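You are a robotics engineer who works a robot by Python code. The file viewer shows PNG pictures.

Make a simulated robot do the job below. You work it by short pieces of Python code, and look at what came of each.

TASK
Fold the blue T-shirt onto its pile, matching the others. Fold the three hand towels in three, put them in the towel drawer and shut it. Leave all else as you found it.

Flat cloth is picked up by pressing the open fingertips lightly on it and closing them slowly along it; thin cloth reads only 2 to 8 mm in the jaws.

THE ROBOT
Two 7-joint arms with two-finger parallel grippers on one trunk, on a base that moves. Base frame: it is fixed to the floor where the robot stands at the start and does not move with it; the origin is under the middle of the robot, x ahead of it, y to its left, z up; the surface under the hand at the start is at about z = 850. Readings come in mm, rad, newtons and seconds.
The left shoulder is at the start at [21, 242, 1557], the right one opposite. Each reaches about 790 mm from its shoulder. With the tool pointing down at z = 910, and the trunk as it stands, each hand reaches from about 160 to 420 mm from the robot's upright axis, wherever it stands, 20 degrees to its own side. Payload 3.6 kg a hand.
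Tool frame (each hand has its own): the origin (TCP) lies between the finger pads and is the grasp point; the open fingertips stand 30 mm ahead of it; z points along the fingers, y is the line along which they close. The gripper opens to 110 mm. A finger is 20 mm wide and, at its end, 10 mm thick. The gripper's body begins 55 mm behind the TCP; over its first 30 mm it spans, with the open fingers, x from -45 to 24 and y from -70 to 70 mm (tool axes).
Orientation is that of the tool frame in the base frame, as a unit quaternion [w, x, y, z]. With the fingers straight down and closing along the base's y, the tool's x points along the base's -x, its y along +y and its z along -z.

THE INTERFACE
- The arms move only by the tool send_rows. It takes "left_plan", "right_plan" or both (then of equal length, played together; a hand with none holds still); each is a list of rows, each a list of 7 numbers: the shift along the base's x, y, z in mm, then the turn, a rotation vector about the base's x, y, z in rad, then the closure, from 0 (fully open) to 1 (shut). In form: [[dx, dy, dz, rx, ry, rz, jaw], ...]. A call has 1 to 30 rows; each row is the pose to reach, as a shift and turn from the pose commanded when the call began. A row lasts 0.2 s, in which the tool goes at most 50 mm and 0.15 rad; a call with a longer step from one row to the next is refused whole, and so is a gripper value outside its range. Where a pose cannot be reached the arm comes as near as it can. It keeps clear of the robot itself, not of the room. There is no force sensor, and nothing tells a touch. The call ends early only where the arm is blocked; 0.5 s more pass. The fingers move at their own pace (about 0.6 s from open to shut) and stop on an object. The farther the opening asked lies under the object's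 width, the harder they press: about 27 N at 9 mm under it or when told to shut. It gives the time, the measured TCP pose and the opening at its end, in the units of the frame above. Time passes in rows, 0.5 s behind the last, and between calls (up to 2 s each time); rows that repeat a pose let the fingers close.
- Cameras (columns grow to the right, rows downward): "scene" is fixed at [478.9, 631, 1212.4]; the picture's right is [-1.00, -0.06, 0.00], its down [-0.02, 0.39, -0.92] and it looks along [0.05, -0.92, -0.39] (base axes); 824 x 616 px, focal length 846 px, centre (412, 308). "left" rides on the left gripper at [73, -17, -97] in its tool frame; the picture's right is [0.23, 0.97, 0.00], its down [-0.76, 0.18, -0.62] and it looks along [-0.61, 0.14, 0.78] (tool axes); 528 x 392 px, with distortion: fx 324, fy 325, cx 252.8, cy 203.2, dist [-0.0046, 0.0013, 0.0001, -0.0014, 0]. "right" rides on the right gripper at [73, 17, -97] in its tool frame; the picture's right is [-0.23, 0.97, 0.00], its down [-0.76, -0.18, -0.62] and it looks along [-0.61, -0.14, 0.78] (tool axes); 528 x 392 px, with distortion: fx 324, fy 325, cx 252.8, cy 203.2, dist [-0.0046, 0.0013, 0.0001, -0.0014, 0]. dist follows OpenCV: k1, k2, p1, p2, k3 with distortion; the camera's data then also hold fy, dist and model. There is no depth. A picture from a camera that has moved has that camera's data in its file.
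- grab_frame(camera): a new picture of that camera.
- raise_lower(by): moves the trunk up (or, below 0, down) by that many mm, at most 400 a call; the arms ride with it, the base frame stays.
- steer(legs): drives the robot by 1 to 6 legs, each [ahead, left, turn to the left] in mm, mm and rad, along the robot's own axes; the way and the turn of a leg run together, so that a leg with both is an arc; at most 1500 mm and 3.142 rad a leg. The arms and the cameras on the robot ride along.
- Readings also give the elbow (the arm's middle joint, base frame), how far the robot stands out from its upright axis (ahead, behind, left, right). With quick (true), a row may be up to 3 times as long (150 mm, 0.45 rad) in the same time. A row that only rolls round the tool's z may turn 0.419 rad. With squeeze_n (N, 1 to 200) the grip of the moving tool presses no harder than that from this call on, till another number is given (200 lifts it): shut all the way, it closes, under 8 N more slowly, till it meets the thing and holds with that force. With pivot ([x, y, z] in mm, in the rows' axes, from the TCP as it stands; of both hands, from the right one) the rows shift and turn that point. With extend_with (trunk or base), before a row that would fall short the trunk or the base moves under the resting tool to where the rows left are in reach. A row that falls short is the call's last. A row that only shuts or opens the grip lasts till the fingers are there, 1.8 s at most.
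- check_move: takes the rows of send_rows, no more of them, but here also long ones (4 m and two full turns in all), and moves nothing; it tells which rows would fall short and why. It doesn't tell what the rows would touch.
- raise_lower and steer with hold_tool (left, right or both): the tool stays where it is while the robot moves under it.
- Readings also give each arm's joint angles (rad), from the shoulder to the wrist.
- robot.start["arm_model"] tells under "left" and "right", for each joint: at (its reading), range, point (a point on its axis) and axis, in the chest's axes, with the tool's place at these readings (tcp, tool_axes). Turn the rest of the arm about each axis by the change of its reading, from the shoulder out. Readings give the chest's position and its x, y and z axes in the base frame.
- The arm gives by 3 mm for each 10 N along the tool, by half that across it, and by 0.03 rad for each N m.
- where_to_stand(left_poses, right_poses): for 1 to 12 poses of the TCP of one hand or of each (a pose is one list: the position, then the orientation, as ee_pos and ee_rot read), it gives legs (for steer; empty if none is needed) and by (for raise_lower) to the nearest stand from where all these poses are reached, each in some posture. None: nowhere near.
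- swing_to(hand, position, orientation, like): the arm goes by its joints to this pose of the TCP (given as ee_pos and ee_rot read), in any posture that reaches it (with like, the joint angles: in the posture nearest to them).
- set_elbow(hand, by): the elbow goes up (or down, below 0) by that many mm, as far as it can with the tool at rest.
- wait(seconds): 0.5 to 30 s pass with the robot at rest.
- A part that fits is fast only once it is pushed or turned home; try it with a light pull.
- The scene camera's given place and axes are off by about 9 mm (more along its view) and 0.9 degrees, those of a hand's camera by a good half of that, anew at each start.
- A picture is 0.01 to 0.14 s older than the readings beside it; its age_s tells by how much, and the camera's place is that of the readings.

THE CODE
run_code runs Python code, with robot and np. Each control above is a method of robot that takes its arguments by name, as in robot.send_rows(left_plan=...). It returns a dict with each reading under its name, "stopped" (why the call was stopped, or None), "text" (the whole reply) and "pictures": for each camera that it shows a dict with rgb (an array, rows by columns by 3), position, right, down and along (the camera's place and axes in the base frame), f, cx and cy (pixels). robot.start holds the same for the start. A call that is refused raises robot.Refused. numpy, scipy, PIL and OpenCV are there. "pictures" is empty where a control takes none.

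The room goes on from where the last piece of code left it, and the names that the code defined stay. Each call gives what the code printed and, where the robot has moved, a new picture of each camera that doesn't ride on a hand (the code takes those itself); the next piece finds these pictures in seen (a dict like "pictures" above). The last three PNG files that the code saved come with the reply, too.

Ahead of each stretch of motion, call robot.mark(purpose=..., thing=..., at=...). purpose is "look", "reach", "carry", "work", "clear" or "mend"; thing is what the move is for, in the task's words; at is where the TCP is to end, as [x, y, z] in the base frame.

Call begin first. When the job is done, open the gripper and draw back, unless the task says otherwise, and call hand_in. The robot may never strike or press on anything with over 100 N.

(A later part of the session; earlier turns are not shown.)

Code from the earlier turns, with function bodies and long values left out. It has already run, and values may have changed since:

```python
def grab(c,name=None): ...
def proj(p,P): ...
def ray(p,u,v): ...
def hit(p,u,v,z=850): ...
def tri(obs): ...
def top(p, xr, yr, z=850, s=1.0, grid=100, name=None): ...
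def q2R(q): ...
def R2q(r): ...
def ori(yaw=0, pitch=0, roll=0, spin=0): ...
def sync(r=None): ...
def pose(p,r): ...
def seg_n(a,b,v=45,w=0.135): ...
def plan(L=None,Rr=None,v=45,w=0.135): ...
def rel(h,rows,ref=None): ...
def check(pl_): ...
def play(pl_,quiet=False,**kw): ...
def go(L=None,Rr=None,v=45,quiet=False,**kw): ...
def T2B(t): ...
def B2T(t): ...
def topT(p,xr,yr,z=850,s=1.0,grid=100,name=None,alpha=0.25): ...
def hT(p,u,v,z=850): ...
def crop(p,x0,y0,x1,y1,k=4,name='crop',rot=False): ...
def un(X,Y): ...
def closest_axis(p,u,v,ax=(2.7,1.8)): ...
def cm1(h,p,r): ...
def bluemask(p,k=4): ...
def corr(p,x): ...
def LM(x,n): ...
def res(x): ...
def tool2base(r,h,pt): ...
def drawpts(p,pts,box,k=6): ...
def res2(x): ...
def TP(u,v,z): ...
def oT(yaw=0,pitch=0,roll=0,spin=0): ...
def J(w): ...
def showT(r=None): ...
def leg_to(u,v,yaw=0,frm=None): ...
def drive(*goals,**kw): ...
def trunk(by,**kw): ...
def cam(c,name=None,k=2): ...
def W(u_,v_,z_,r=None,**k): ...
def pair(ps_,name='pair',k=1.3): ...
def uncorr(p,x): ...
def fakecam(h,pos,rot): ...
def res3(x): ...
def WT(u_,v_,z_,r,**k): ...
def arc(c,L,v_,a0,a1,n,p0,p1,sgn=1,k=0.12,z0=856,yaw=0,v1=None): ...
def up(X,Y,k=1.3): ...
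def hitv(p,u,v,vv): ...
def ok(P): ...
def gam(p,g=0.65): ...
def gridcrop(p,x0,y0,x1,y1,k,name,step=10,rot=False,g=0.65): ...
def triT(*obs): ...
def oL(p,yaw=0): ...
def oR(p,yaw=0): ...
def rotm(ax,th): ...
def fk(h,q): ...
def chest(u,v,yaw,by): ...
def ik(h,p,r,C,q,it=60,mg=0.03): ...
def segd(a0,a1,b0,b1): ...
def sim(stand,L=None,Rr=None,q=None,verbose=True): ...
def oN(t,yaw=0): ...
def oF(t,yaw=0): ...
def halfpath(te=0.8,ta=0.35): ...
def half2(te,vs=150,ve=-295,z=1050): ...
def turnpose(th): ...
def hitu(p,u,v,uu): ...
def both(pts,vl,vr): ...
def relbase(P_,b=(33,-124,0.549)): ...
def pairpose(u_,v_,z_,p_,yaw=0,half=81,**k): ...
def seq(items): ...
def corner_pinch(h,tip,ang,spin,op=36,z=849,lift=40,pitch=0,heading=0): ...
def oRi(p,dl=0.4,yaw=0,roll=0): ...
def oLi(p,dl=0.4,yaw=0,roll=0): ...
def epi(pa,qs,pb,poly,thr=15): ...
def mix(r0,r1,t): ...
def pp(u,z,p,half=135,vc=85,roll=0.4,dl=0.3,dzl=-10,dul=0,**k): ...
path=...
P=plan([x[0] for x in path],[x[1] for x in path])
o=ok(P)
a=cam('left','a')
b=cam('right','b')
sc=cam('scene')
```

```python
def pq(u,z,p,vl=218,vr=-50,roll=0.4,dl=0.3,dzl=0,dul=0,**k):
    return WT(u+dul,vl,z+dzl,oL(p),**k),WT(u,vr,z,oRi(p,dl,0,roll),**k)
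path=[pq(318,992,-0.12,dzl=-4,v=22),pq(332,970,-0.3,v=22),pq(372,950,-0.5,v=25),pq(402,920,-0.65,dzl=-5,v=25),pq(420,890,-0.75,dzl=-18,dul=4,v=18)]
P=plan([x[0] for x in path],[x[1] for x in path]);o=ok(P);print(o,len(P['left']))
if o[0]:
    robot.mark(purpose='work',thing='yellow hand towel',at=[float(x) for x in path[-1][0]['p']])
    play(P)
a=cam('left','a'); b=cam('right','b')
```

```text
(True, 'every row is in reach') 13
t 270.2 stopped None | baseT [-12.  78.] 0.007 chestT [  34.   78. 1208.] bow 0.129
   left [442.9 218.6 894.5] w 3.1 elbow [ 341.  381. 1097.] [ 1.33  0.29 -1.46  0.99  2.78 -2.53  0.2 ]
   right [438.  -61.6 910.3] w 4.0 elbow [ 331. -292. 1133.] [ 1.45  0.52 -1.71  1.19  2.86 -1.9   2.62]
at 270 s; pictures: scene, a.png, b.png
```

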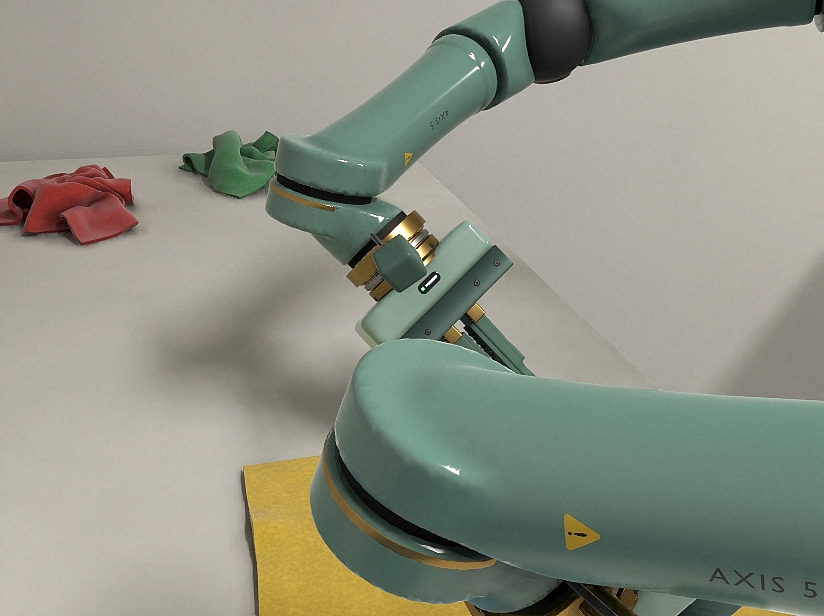

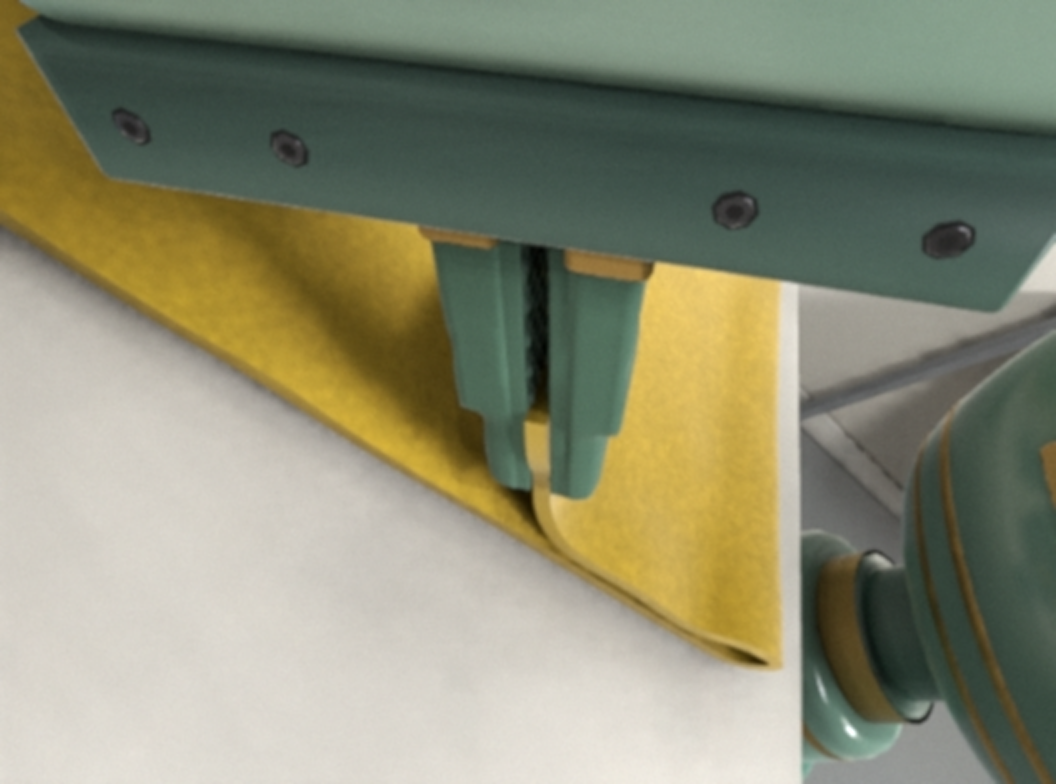

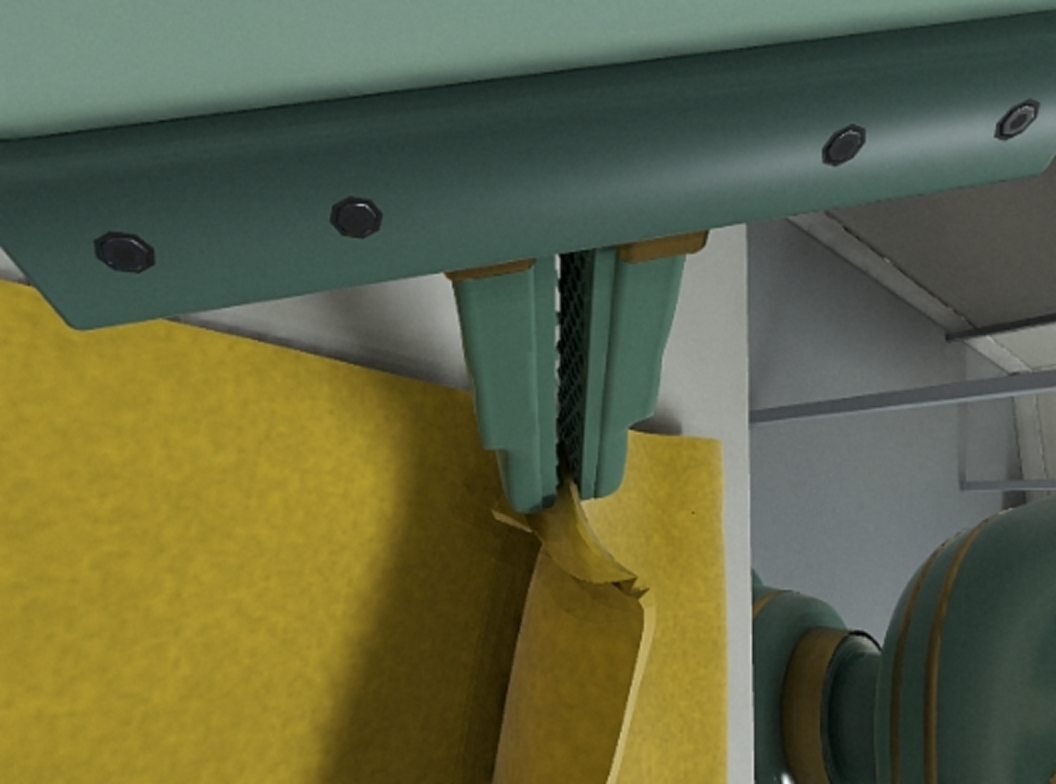

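```python
print('left: fold',hT(a,*un(781,665),860),hT(a,*un(779,300),860),'table edge',hT(a,*un(800,665),850),hT(a,*un(799,300),850))
print('right: fold',hT(b,*un(720,438),860),hT(b,*un(726,760),860),'table edge',hT(b,*un(748,438),850),hT(b,*un(752,760),850))
print('left bottom edge',hT(a,*un(100,275),852),hT(a,*un(500,525),852),' flap edge',hT(a,*un(600,580),858),hT(a,*un(700,630),858))
print('right edge',hT(b,*un(200,323),855),hT(b,*un(450,387),855))
gridcrop(b,140,0,330,200,5,'gb',10,True);
```

```text
left: fold [295.2 220.5 860. ] [300.   46.3 860. ] table edge [265.9 209.8 850. ] [263.9   8.5 850. ]
right: fold [312.9 -80.  860. ] [310.9  32.1 860. ] table edge [277.8 -86.6 850. ] [279.3  38.7 850. ]
left bottom edge [518.  227.2 852. ] [414.3 227.2 852. ]  flap edge [381.7 228.5 858. ] [337.  224.9 858. ]
right edge [497.1 -76.2 855. ] [432.8 -75.6 855. ]
at 270 s; pictures: gb.png
```

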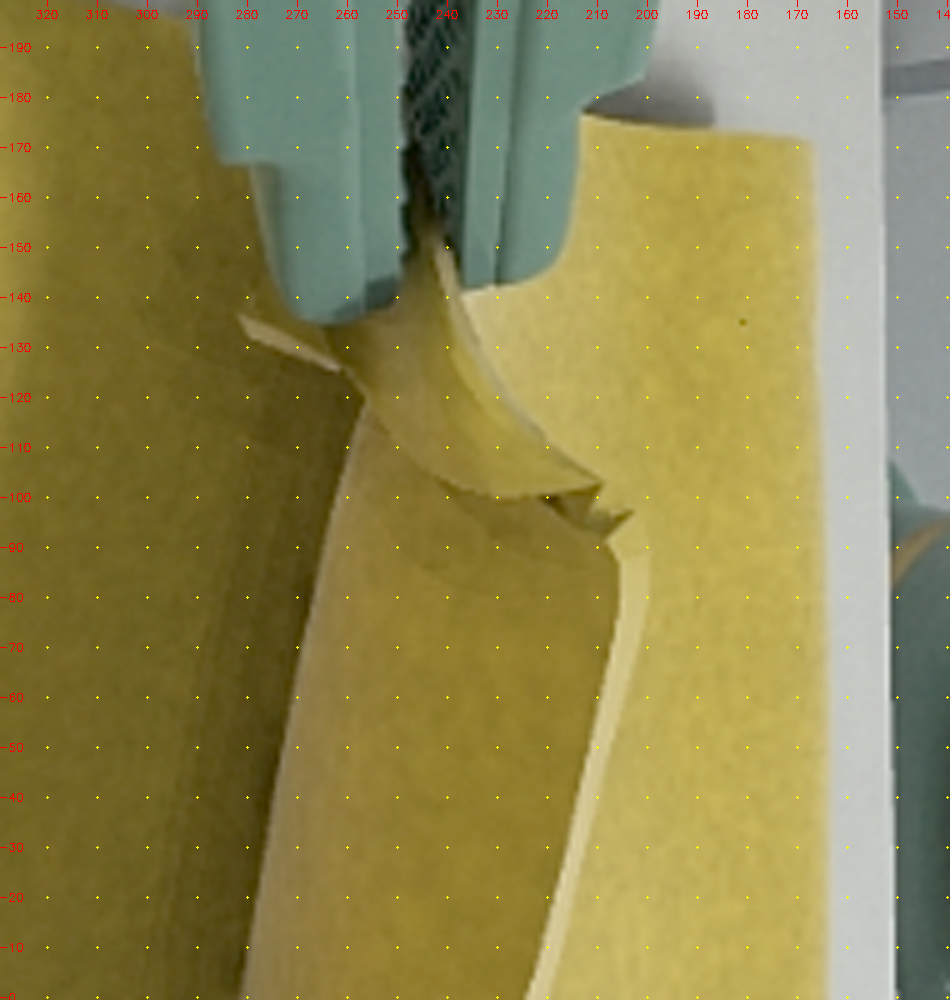

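```python
L=[WT(434,219,874,oL(-0.78),v=10)];Rr=[WT(447,-47,892,oRi(-0.7,0.3,0,0.4),v=10)]
P=plan(L,Rr);o=ok(P);print(o)
if o[0]:
    robot.mark(purpose='work',thing='yellow hand towel',at=[float(x) for x in Rr[-1]['p']])
    play(P)
a=cam('left','a'); b=cam('right','b')
```

```text
(True, 'every row is in reach')
t 271.5 stopped None | baseT [-12.  78.] 0.007 chestT [  35.   78. 1208.] bow 0.13
   left [454.1 219.3 895.7] w 3.1 elbow [ 346.  364. 1102.] [ 1.35  0.23 -1.49  0.86  2.84 -2.59  0.18]
   right [464.4 -58.4 913.8] w 4.0 elbow [ 339. -273. 1135.] [ 1.47  0.45 -1.7   1.07  2.86 -1.94  2.59]
at 272 s; pictures: scene, a.png, b.png
```

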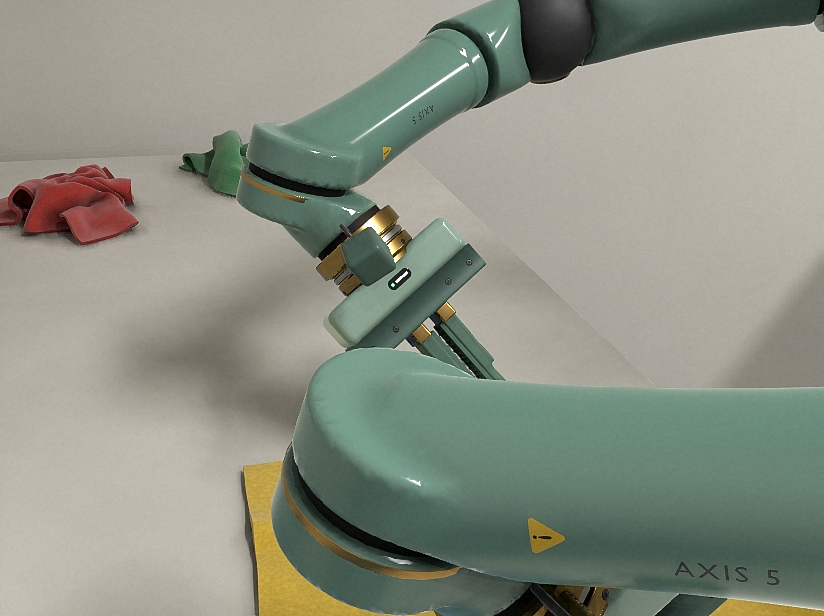

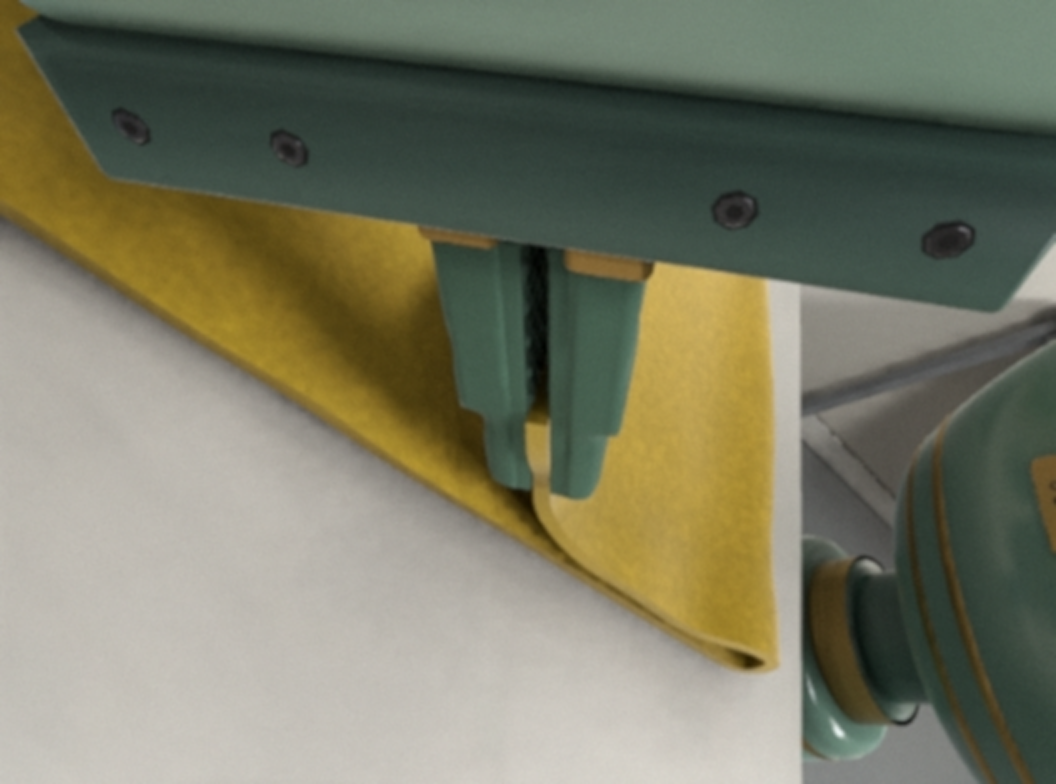

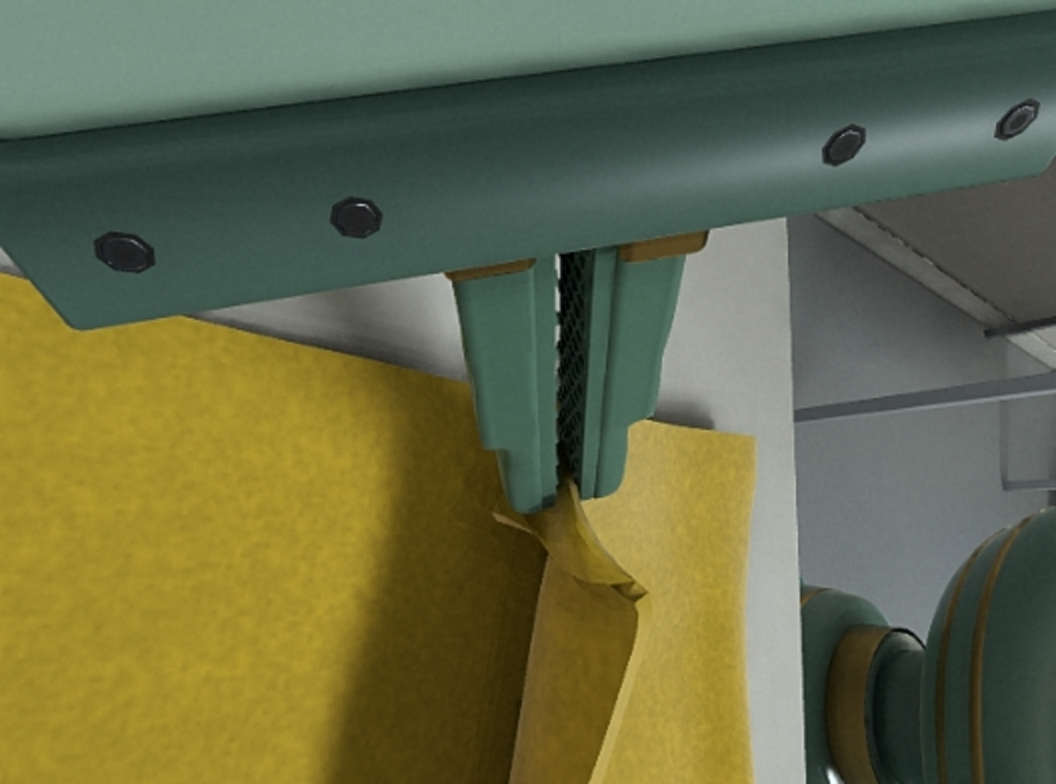

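```python
print('left: fold',hT(a,*un(778,665),860),hT(a,*un(768,300),860),'table edge',hT(a,*un(802,665),850))
print('right: fold',hT(b,*un(755,438),860),hT(b,*un(750,760),860),'table edge',hT(b,*un(794,438),850))
L=[WT(437,219,877,oL(-0.78),j=J(16),n=3),WT(475,219,908,oL(-0.7),j=J(24),v=20),WT(540,215,975,oL(-0.25),j=J(34))]
Rr=[WT(453,-47,895,oRi(-0.7,0.3,0,0.4),j=J(22),n=3),WT(485,-52,925,oRi(-0.6,0.3,0,0.35),j=J(30),v=20),WT(540,-60,975,oRi(-0.2,0.45,0,0.1),j=J(34))]
P=plan(L,Rr);o=ok(P);print(o)
if o[0]:
    robot.mark(purpose='clear',thing='yellow hand towel',at=[float(x) for x in Rr[-1]['p']])
    play(P)
a=cam('left','a'); b=cam('right','b')
```

```text
left: fold [299.  218.9 860. ] [313.9  48.4 860. ] table edge [264.3 206.3 850. ]
right: fold [321.3 -79.5 860. ] [328.9  36.1 860. ] table edge [276.5 -87.3 850. ]
(True, 'every row is in reach')
t 275.0 stopped None | baseT [-12.  78.] 0.007 chestT [  35.   78. 1208.] bow 0.13
   left [ 546.5  215.  1004.4] w 33.8 elbow [ 357.  382. 1161.] [ 1.52  0.29 -1.27  1.04  2.38 -2.4   0.09]
   right [ 545.3  -63.1 1004.9] w 33.8 elbow [ 353. -259. 1210.] [ 1.72  0.4  -1.67  1.16  2.46 -1.91  2.49]
at 275 s; pictures: scene, a.png, b.png
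```

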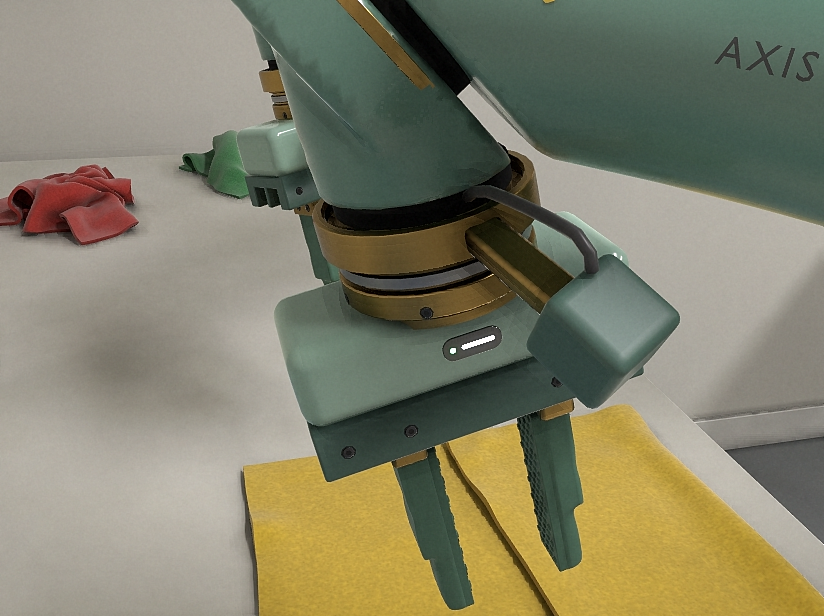

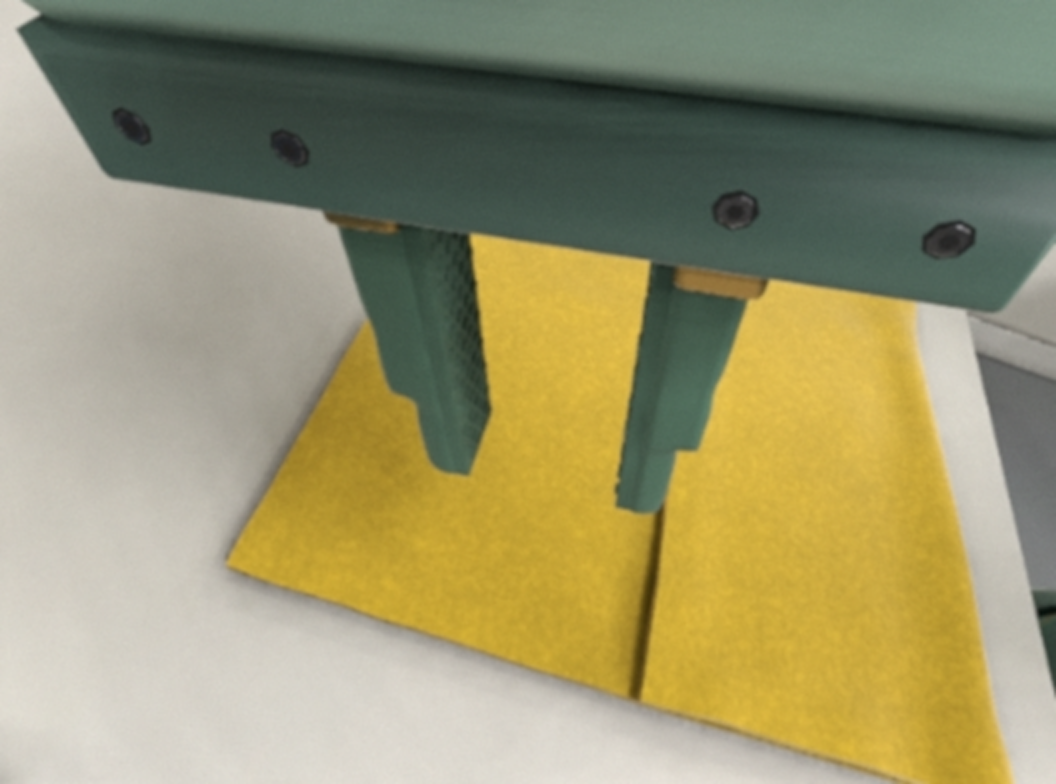

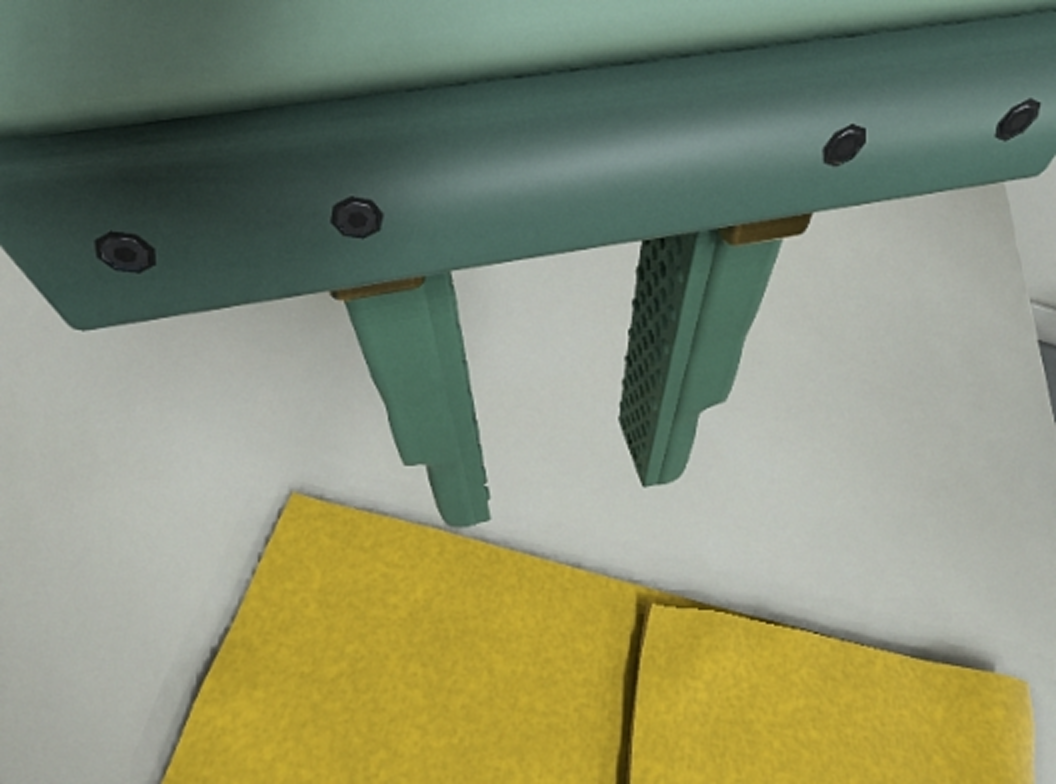

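```python
sc=cam('scene')
print('L far corner',hT(a,*un(227,563),855),hT(a,*un(365,322),855),'flap corner',hT(a,*un(641,697),860),hT(a,*un(664,510),860),'fold',hT(a,*un(1005,760),862),hT(a,*un(918,330),862),'edge',hT(a,*un(1040,600),850))
print('R far corner',hT(b,*un(291,491),855),hT(b,*un(163,780),855),'flap corner',hT(b,*un(651,604),860),hT(b,*un(632,780),860),'fold',hT(b,*un(1028,681),862),'edge',hT(b,*un(1040,340),850))
print('S',hT(sc,243,466,855),hT(sc,258,610,855),hT(sc,447,445,860),hT(sc,556,612,860),hT(sc,632,406,862),hT(sc,820,565,862))
```

```text
L far corner [627.  228.5 855. ] [626.1 103.8 855. ] flap corner [465.6 229.5 860. ] [466.6 150.8 860. ] fold [311.4 210.1 862. ] [319.5 -28.5 862. ] edge [261.9 123.9 850. ]
R far corner [635.4 -74.  855. ] [633.7  28.2 855. ] flap corner [482.8 -67.7 860. ] [481.   -6.5 860. ] fold [322.1 -77.8 862. ] edge [ 269.1 -281.1  850. ]
S [631.7 -71.9 855. ] [632.9  75.4 855. ] [481.7 -56.2 860. ] [469.6 122.4 860. ] [321.2 -72.9 862. ] [299.9 126.2 862. ]
at 275 s; pictures: none, as the robot has not moved
```

```python
def edge_pinch(ue,v,r,sg=1,op=34,z=849,up=25):
    # ue: u of the edge; sg=+1 for a far edge
    c0=ue-sg*(8+op/2);c1=c0-sg*(op/2-8)
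    return [WT(c0,v,z+up,r,j=J(op),v=30),WT(c0,v,z,r,v=12),WT(c1,v,z,r,j=1,n=7),dict(n=1)]
def far_fold(ul,ur,vl,vr,endl,endr):
    L=[];Rr=[]
    for t,z,p in [(0.03,880,0.1),(0.2,935,0.25),(0.45,965,0.4),(0.7,945,0.6),(0.9,905,0.75),(1,884,0.78)]:
        L.append(WT(ul+t*(endl-ul),vl,z,oL(p),v=28));Rr.append(WT(ur+t*(endr-ur),vr,z,oR(p),v=28))
    return L,Rr
Lp=edge_pinch(628,205,oL(0));Rp=edge_pinch(634,-48,oR(0))
Lf,Rf=far_fold(594,600,205,-48,365,388)
for stn in [(-12,78,0,-350),(25,78,0,-350)]:
    print(stn);sim(stn,[Lp[0],Lp[0]]+Lp[:3]+Lf,[WT(570,-55,930,oRi(0,1.3)),WT(590,-50,900,oRi(0,2.3))]+Rp[:3]+Rf)
```

```text
(-12, 78, 0, -350)
0  l e  0 q[ 1.3  0.2 -1.1  0.9  1.7 -2.  -0.3] el[ 350.  346. 1099.] r e  0 q[ 1.6  0.4 -1.5  1.2  2.  -1.9  1.7] el[ 355. -249. 1165.] gap 262
1  l e  0 q[ 1.3  0.2 -1.1  0.9  1.7 -2.  -0.3] el[ 350.  346. 1099.] r e  1 q[ 1.4  0.3 -1.4  1.   1.9 -1.9  0.6] el[ 356. -221. 1134.] gap 255
2  l e  0 q[ 1.3  0.2 -1.1  0.9  1.7 -2.  -0.3] el[ 350.  346. 1099.] r e  0 q[ 1.4  0.2 -1.3  0.8  1.8 -1.8 -0.4] el[ 357. -188. 1119.] gap 253
3  l e  0 q[ 1.3  0.1 -1.1  0.8  1.6 -1.9 -0.4] el[ 347.  339. 1090.] r e  0 q[ 1.4  0.1 -1.3  0.7  1.7 -1.8 -0.5] el[ 354. -180. 1109.] gap 253
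4  l e  1 q[ 1.3  0.2 -1.1  0.9  1.6 -1.9 -0.3] el[ 344.  351. 1084.] r e  0 q[ 1.4  0.2 -1.3  0.8  1.7 -1.8 -0.4] el[ 352. -193. 1105.] gap 253
5  l e  0 q[ 1.3  0.3 -1.1  1.2  1.6 -2.  -0.2] el[ 338.  384. 1083.] r e  0 q[ 1.4  0.3 -1.3  1.1  1.7 -1.8 -0.2] el[ 348. -231. 1111.] gap 253
6  l e  0 q[ 1.3  0.5 -1.1  1.6  1.7 -2.1  0.1] el[ 326.  434. 1092.] r e  0 q[ 1.4  0.5 -1.3  1.6  1.7 -1.9  0.1] el[ 336. -284. 1130.] gap 253
7  l e  0 q[ 1.3  0.6 -1.2  2.   1.6 -2.1  0.4] el[ 311.  470. 1100.] r e  0 q[ 1.4  0.6 -1.4  2.   1.6 -1.9  0.3] el[ 321. -319. 1141.] gap 253
8  l e  0 q[ 1.2  0.7 -1.3  2.3  1.4 -2.2  0.7] el[ 285.  488. 1073.] r e  0 q[ 1.4  0.7 -1.5  2.3  1.3 -2.   0.6] el[ 303. -336. 1118.] gap 254
9  l e  0 q[ 1.   0.7 -1.5  2.5  0.9 -2.2  0.8] el[ 252.  492. 1031.] r e  0 q[ 1.2  0.7 -1.7  2.4  1.  -2.1  0.8] el[ 284. -336. 1076.] gap 253
10  l e  0 q[ 0.9  0.7 -1.6  2.5  0.8 -2.3  0.8] el[ 237.  492. 1015.] r e  0 q[ 1.1  0.7 -1.7  2.4  0.8 -2.1  0.9] el[ 273. -334. 1056.] gap 253
(25, 78, 0, -350)
0  l e  0 q[ 1.3  0.3 -1.1  1.2  1.7 -2.  -0.1] el[ 375.  383. 1083.] r e  0 q[ 1.6  0.5 -1.5  1.4  2.  -1.8  1.8] el[ 383. -276. 1167.] gap 262
1  l e  0 q[ 1.3  0.3 -1.1  1.2  1.7 -2.  -0.1] el[ 375.  383. 1083.] r e  0 q[ 1.4  0.4 -1.4  1.3  1.9 -1.9  0.8] el[ 384. -253. 1129.] gap 255
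2  l e  0 q[ 1.3  0.3 -1.1  1.2  1.7 -2.  -0.1] el[ 375.  383. 1083.] r e  0 q[ 1.3  0.3 -1.3  1.1  1.8 -1.9 -0.2] el[ 383. -229. 1105.] gap 253
3  l e  0 q[ 1.2  0.3 -1.1  1.1  1.7 -2.  -0.2] el[ 371.  378. 1072.] r e  0 q[ 1.3  0.3 -1.3  1.1  1.7 -1.8 -0.2] el[ 380. -223. 1093.] gap 253
4  l e  0 q[ 1.2  0.3 -1.1  1.2  1.7 -2.  -0.2] el[ 368.  386. 1069.] r e  0 q[ 1.3  0.3 -1.3  1.1  1.8 -1.9 -0.2] el[ 377. -232. 1091.] gap 253
5  l e  0 q[ 1.2  0.4 -1.1  1.4  1.7 -2.  -0. ] el[ 363.  411. 1075.] r e  0 q[ 1.3  0.4 -1.3  1.4  1.7 -1.9 -0.1] el[ 373. -259. 1101.] gap 253
6  l e  0 q[ 1.2  0.5 -1.2  1.8  1.7 -2.1  0.3] el[ 354.  452. 1091.] r e  0 q[ 1.4  0.5 -1.3  1.8  1.7 -1.9  0.2] el[ 363. -300. 1123.] gap 253
7  l e  0 q[ 1.3  0.6 -1.2  2.2  1.7 -2.2  0.6] el[ 343.  480. 1104.] r e  0 q[ 1.4  0.6 -1.4  2.1  1.7 -2.   0.5] el[ 351. -328. 1137.] gap 253
8  l e  0 q[ 1.2  0.7 -1.4  2.5  1.4 -2.3  0.8] el[ 325.  490. 1081.] r e  0 q[ 1.3  0.7 -1.5  2.4  1.4 -2.1  0.8] el[ 338. -337. 1113.] gap 254
9  l e 28 q[ 1.   0.6 -1.6  2.5  1.  -2.4  1. ] el[ 302.  472. 1027.] r e 30 q[ 1.2  0.6 -1.8  2.4  1.  -2.2  1. ] el[ 334. -314. 1073.] gap 220
10  l e 27 q[ 0.9  0.6 -1.7  2.5  0.8 -2.4  1. ] el[ 276.  472. 1000.] r e 31 q[ 1.2  0.6 -1.9  2.4  0.9 -2.3  1.2] el[ 333. -305. 1060.] gap 221
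at 275 s; pictures: none, as the robot has not moved
```

```python
robot.mark(purpose='reach',thing='yellow hand towel',at=[float(x) for x in Rp[1]['p']])
P=plan([WT(603,205,885,oL(0),j=J(34))],[WT(609,-48,885,oR(0),j=J(34))],w=0.3);o=ok(P);print(o,len(P['left']))
if o[0]:
    play(P,quick=True)
    go(Lp[1:]+Lf[:1],Rp[1:]+Rf[:1])
a=cam('left','a'); b=cam('right','b')
```

```text
(True, 'every row is in reach') 10
t 277.5 stopped None | baseT [-12.  78.] 0.007 chestT [  35.   77. 1208.] bow 0.13
   left [602.3 204.8 915.6] w 33.8 elbow [ 351.  348. 1112.] [ 1.36  0.18 -1.17  0.86  1.73 -1.95 -0.32]
   right [608.1 -47.8 915.1] w 33.8 elbow [ 355. -187. 1120.] [ 1.39  0.17 -1.23  0.81  1.76 -1.9  -0.36]
t 280.8 stopped None | baseT [-12.  78.] 0.007 chestT [  35.   78. 1208.] bow 0.13
   left [582.8 204.9 910.4] w 5.6 elbow [ 338.  386. 1094.] [ 1.29  0.3  -1.18  1.16  1.66 -1.91 -0.2 ]
   right [589.3 -48.1 910.2] w 2.9 elbow [ 344. -228. 1104.] [ 1.33  0.3  -1.25  1.12  1.68 -1.85 -0.22]
at 281 s; pictures: scene, a.png, b.png
```

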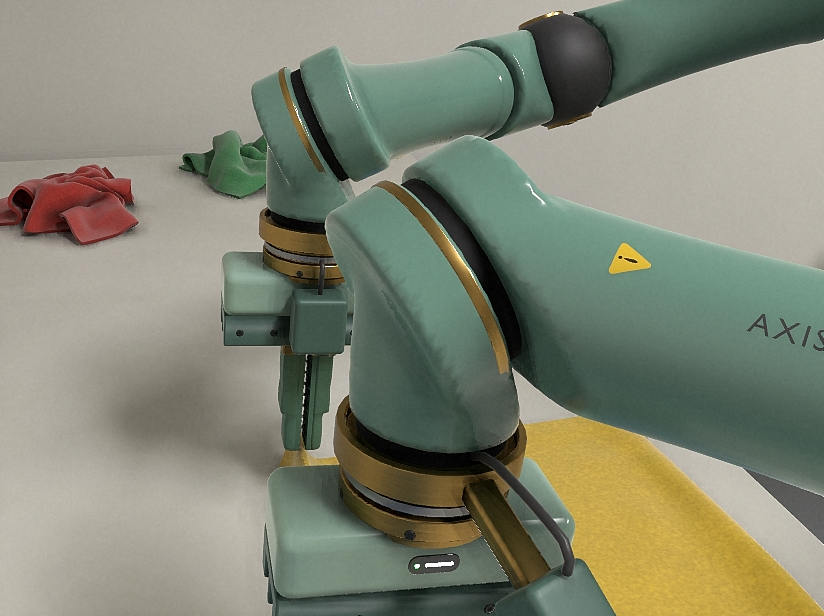

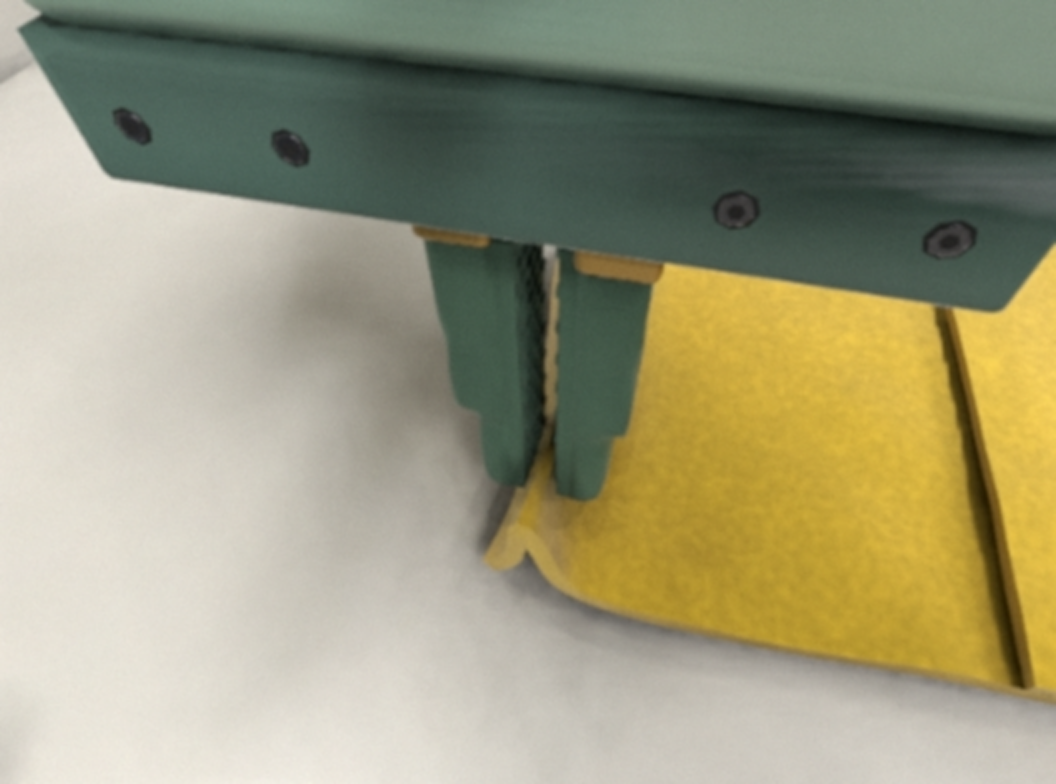

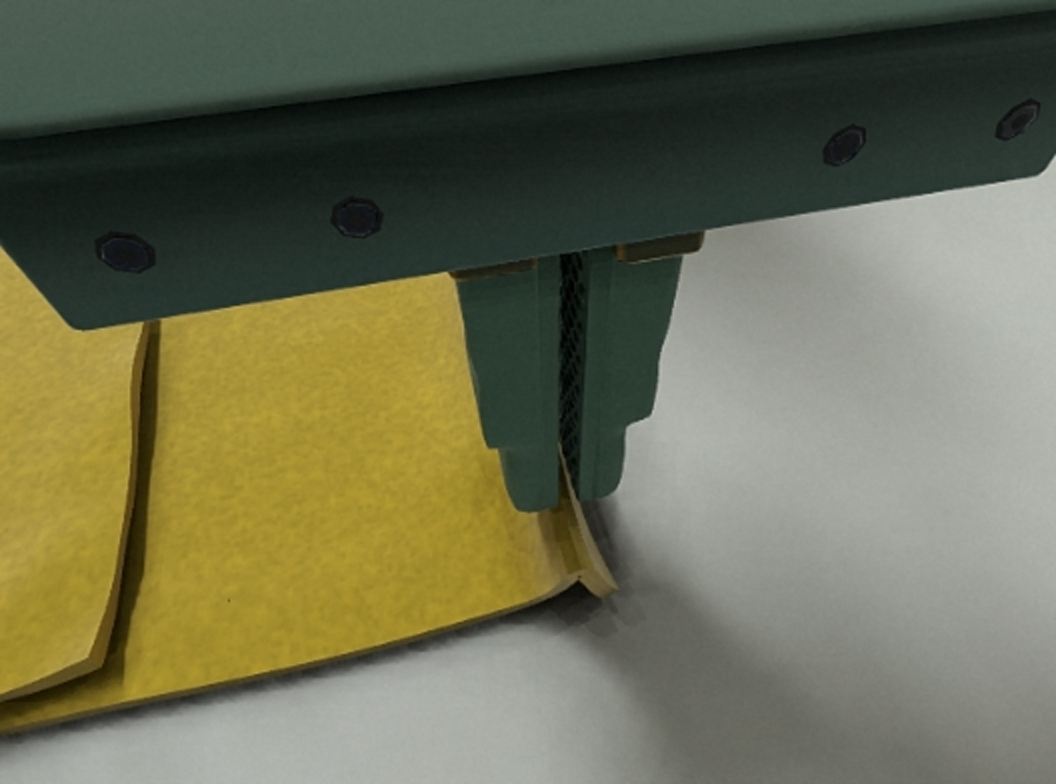

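```python
P=plan(Lf[1:],Rf[1:]);o=ok(P);print(o,len(P['left']))
if o[0]:
    robot.mark(purpose='work',thing='yellow hand towel',at=[float(x) for x in Rf[-1]['p']])
    play(P)
a=cam('left','a'); b=cam('right','b')
```

```text
(True, 'every row is in reach') 14
t 284.4 stopped None | baseT [-12.  78.] 0.007 chestT [  35.   78. 1209.] bow 0.129
   left [342.7 204.9 906.4] w 5.6 elbow [ 241.  493. 1025.] [ 0.94  0.68 -1.62  2.47  0.8  -2.24  0.84]
   right [365.9 -47.1 905.8] w 2.5 elbow [ 262. -334. 1046.] [ 1.05  0.67 -1.67  2.41  0.83 -2.16  0.84]
at 285 s; pictures: scene, a.png, b.png
```

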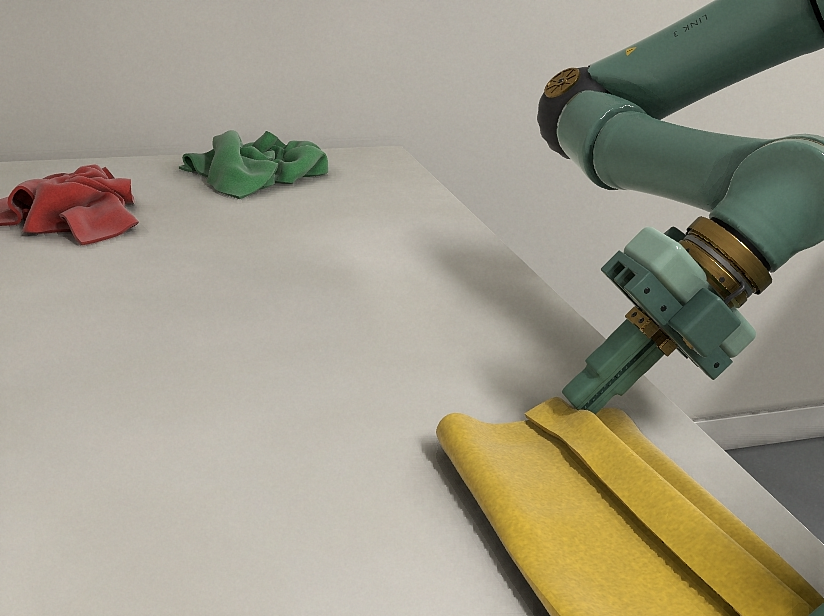

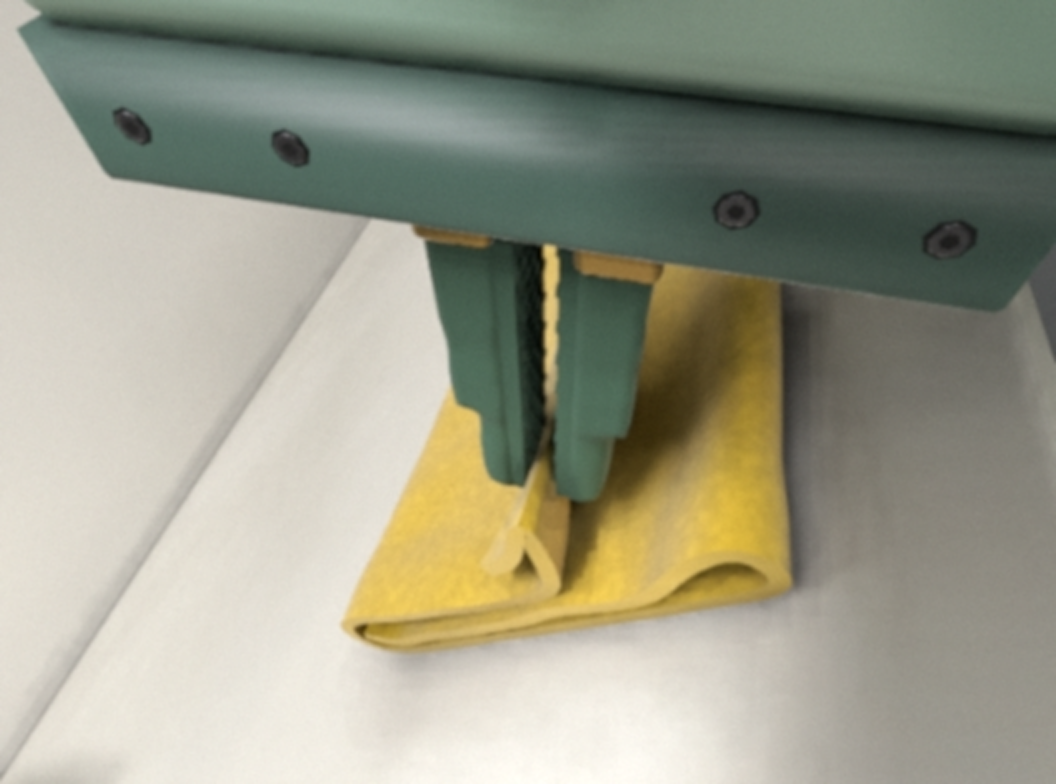

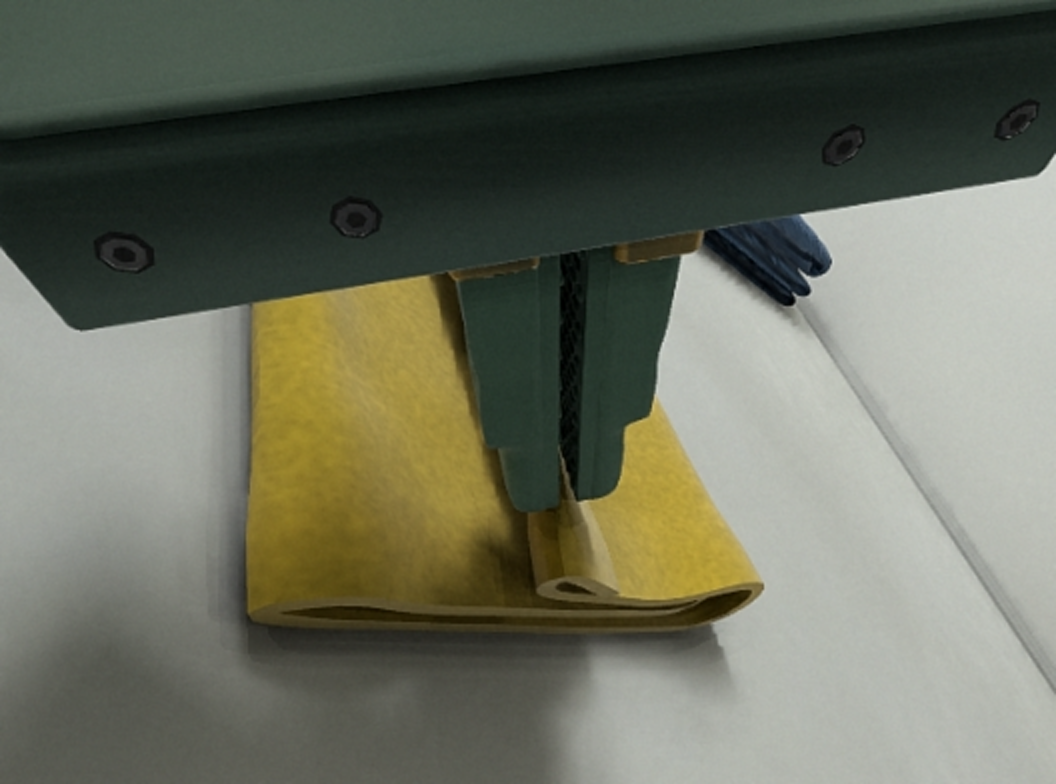

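```python
print('L farfold',hT(a,*un(343,626),868),'near',hT(a,*un(792,585),858),'inner edge',hT(a,*un(365,632),860))
print('R farfold',hT(b,*un(764,586),868),'near',hT(b,*un(248,615),858),'inner edge',hT(b,*un(700,600),860))
L=[WT(343,205,886,oL(0.6),v=9)];Rr=[WT(354,-48,886,oR(0.68),v=9)]
P=plan(L,Rr);o=ok(P);print(o)
if o[0]:
    robot.mark(purpose='work',thing='yellow hand towel',at=[float(x) for x in Rr[-1]['p']])
    play(P)
a=cam('left','a'); b=cam('right','b')
```

```text
L farfold [461.7 233.1 868. ] near [313. 230. 858.] inner edge [461.3 231.9 860. ]
R farfold [509.1 -53.4 868. ] near [324.6 -72.9 858. ] inner edge [474.4 -58.3 860. ]
(True, 'every row is in reach')
t 285.8 stopped None | baseT [-12.  78.] 0.007 chestT [  34.   78. 1209.] bow 0.129
   left [325.1 205.2 911.7] w 5.4 elbow [ 243.  491. 1026.] [ 0.93  0.67 -1.5   2.51  1.11 -2.33  0.87]
   right [333.8 -47.7 909.3] w 2.5 elbow [ 255. -333. 1035.] [ 1.    0.67 -1.62  2.49  0.99 -2.29  0.92]
at 286 s; pictures: scene, a.png, b.png
```

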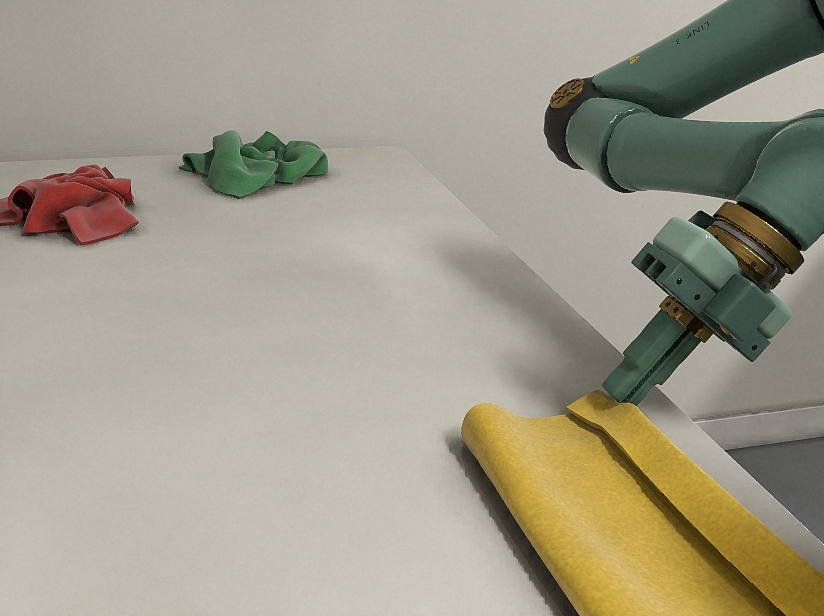

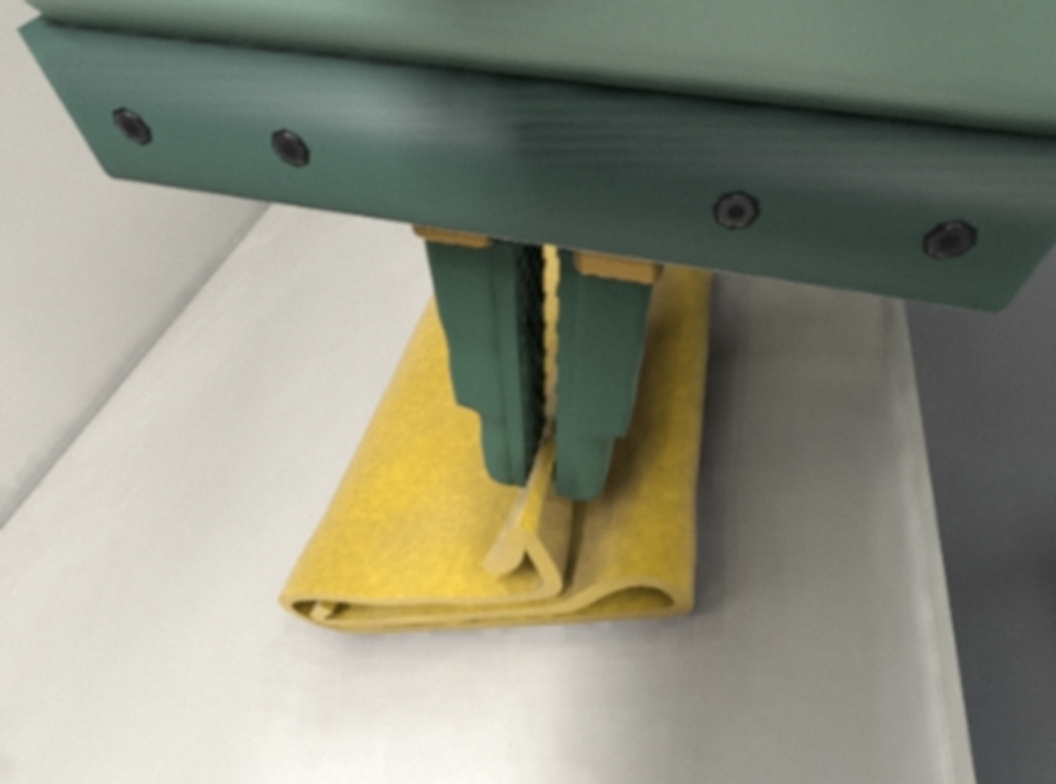

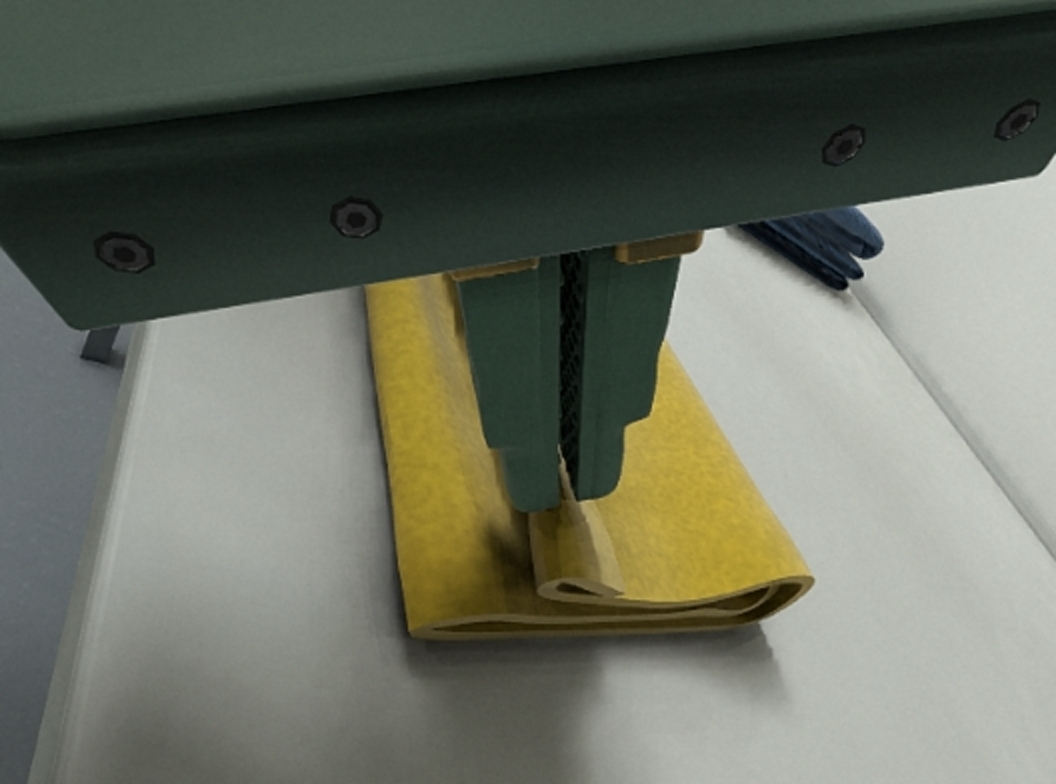

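```python
L=[WT(356,205,900,oL(0.7),v=8),WT(354,205,902,oL(0.7),j=J(24),n=3),WT(345,205,950,oL(0.5),j=J(30),v=22)]
Rr=[WT(366,-48,902,oR(0.72),v=8),WT(364,-48,904,oR(0.72),j=J(24),n=3),WT(355,-52,950,oR(0.5),j=J(30),v=22)]
P=plan(L,Rr);o=ok(P);print(o)
if not o[0]:
    L=[WT(357,205,900,oL(0.6),v=8),WT(356,205,902,oL(0.6),j=J(24),n=3),WT(362,205,950,oL(0.35),j=J(30),v=22)]
    Rr=[WT(367,-48,902,oR(0.66),v=8),WT(366,-48,904,oR(0.66),j=J(24),n=3),WT(368,-52,950,oR(0.4),j=J(30),v=22)]
    P=plan(L,Rr);o=ok(P);print(o)
if o[0]:
    robot.mark(purpose='clear',thing='yellow hand towel',at=[float(x) for x in Rr[-1]['p']])
    play(P)
a=cam('left','a'); b=cam('right','b')
```

```text
(False, 'left hand would fall short: row 3, 4, 5, 6, 7, 8, 9 (row 3: joint 4 at its end (1 is at the shoulder); short by 6.0 mm and 0.035 rad; the last pose is in reach with the trunk moved by 50.0 mm; with extend_with the robot looks for a place from which the rows are in reach)\nright hand would fall short: row 7, 8, 9 (row 7: joint 4 at its end (1 is at the shoulder); short by 16.0 mm and 0.07 rad; the last pose is in reach with the trunk moved by 50.0 mm; with extend_with the robot looks for a place from which the rows are in reach)')
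(True, 'every row is in reach')
t 289.2 stopped None | baseT [-12.  78.] 0.007 chestT [  34.   78. 1209.] bow 0.129
   left [350.9 205.1 978.5] w 29.7 elbow [ 291.  488. 1091.] [ 1.22  0.65 -1.3   2.43  1.81 -2.35  0.89]
   right [355.5 -51.4 977.9] w 29.9 elbow [ 295. -336. 1103.] [ 1.27  0.68 -1.37  2.45  1.73 -2.28  0.88]
at 289 s; pictures: scene, a.png, b.png
```

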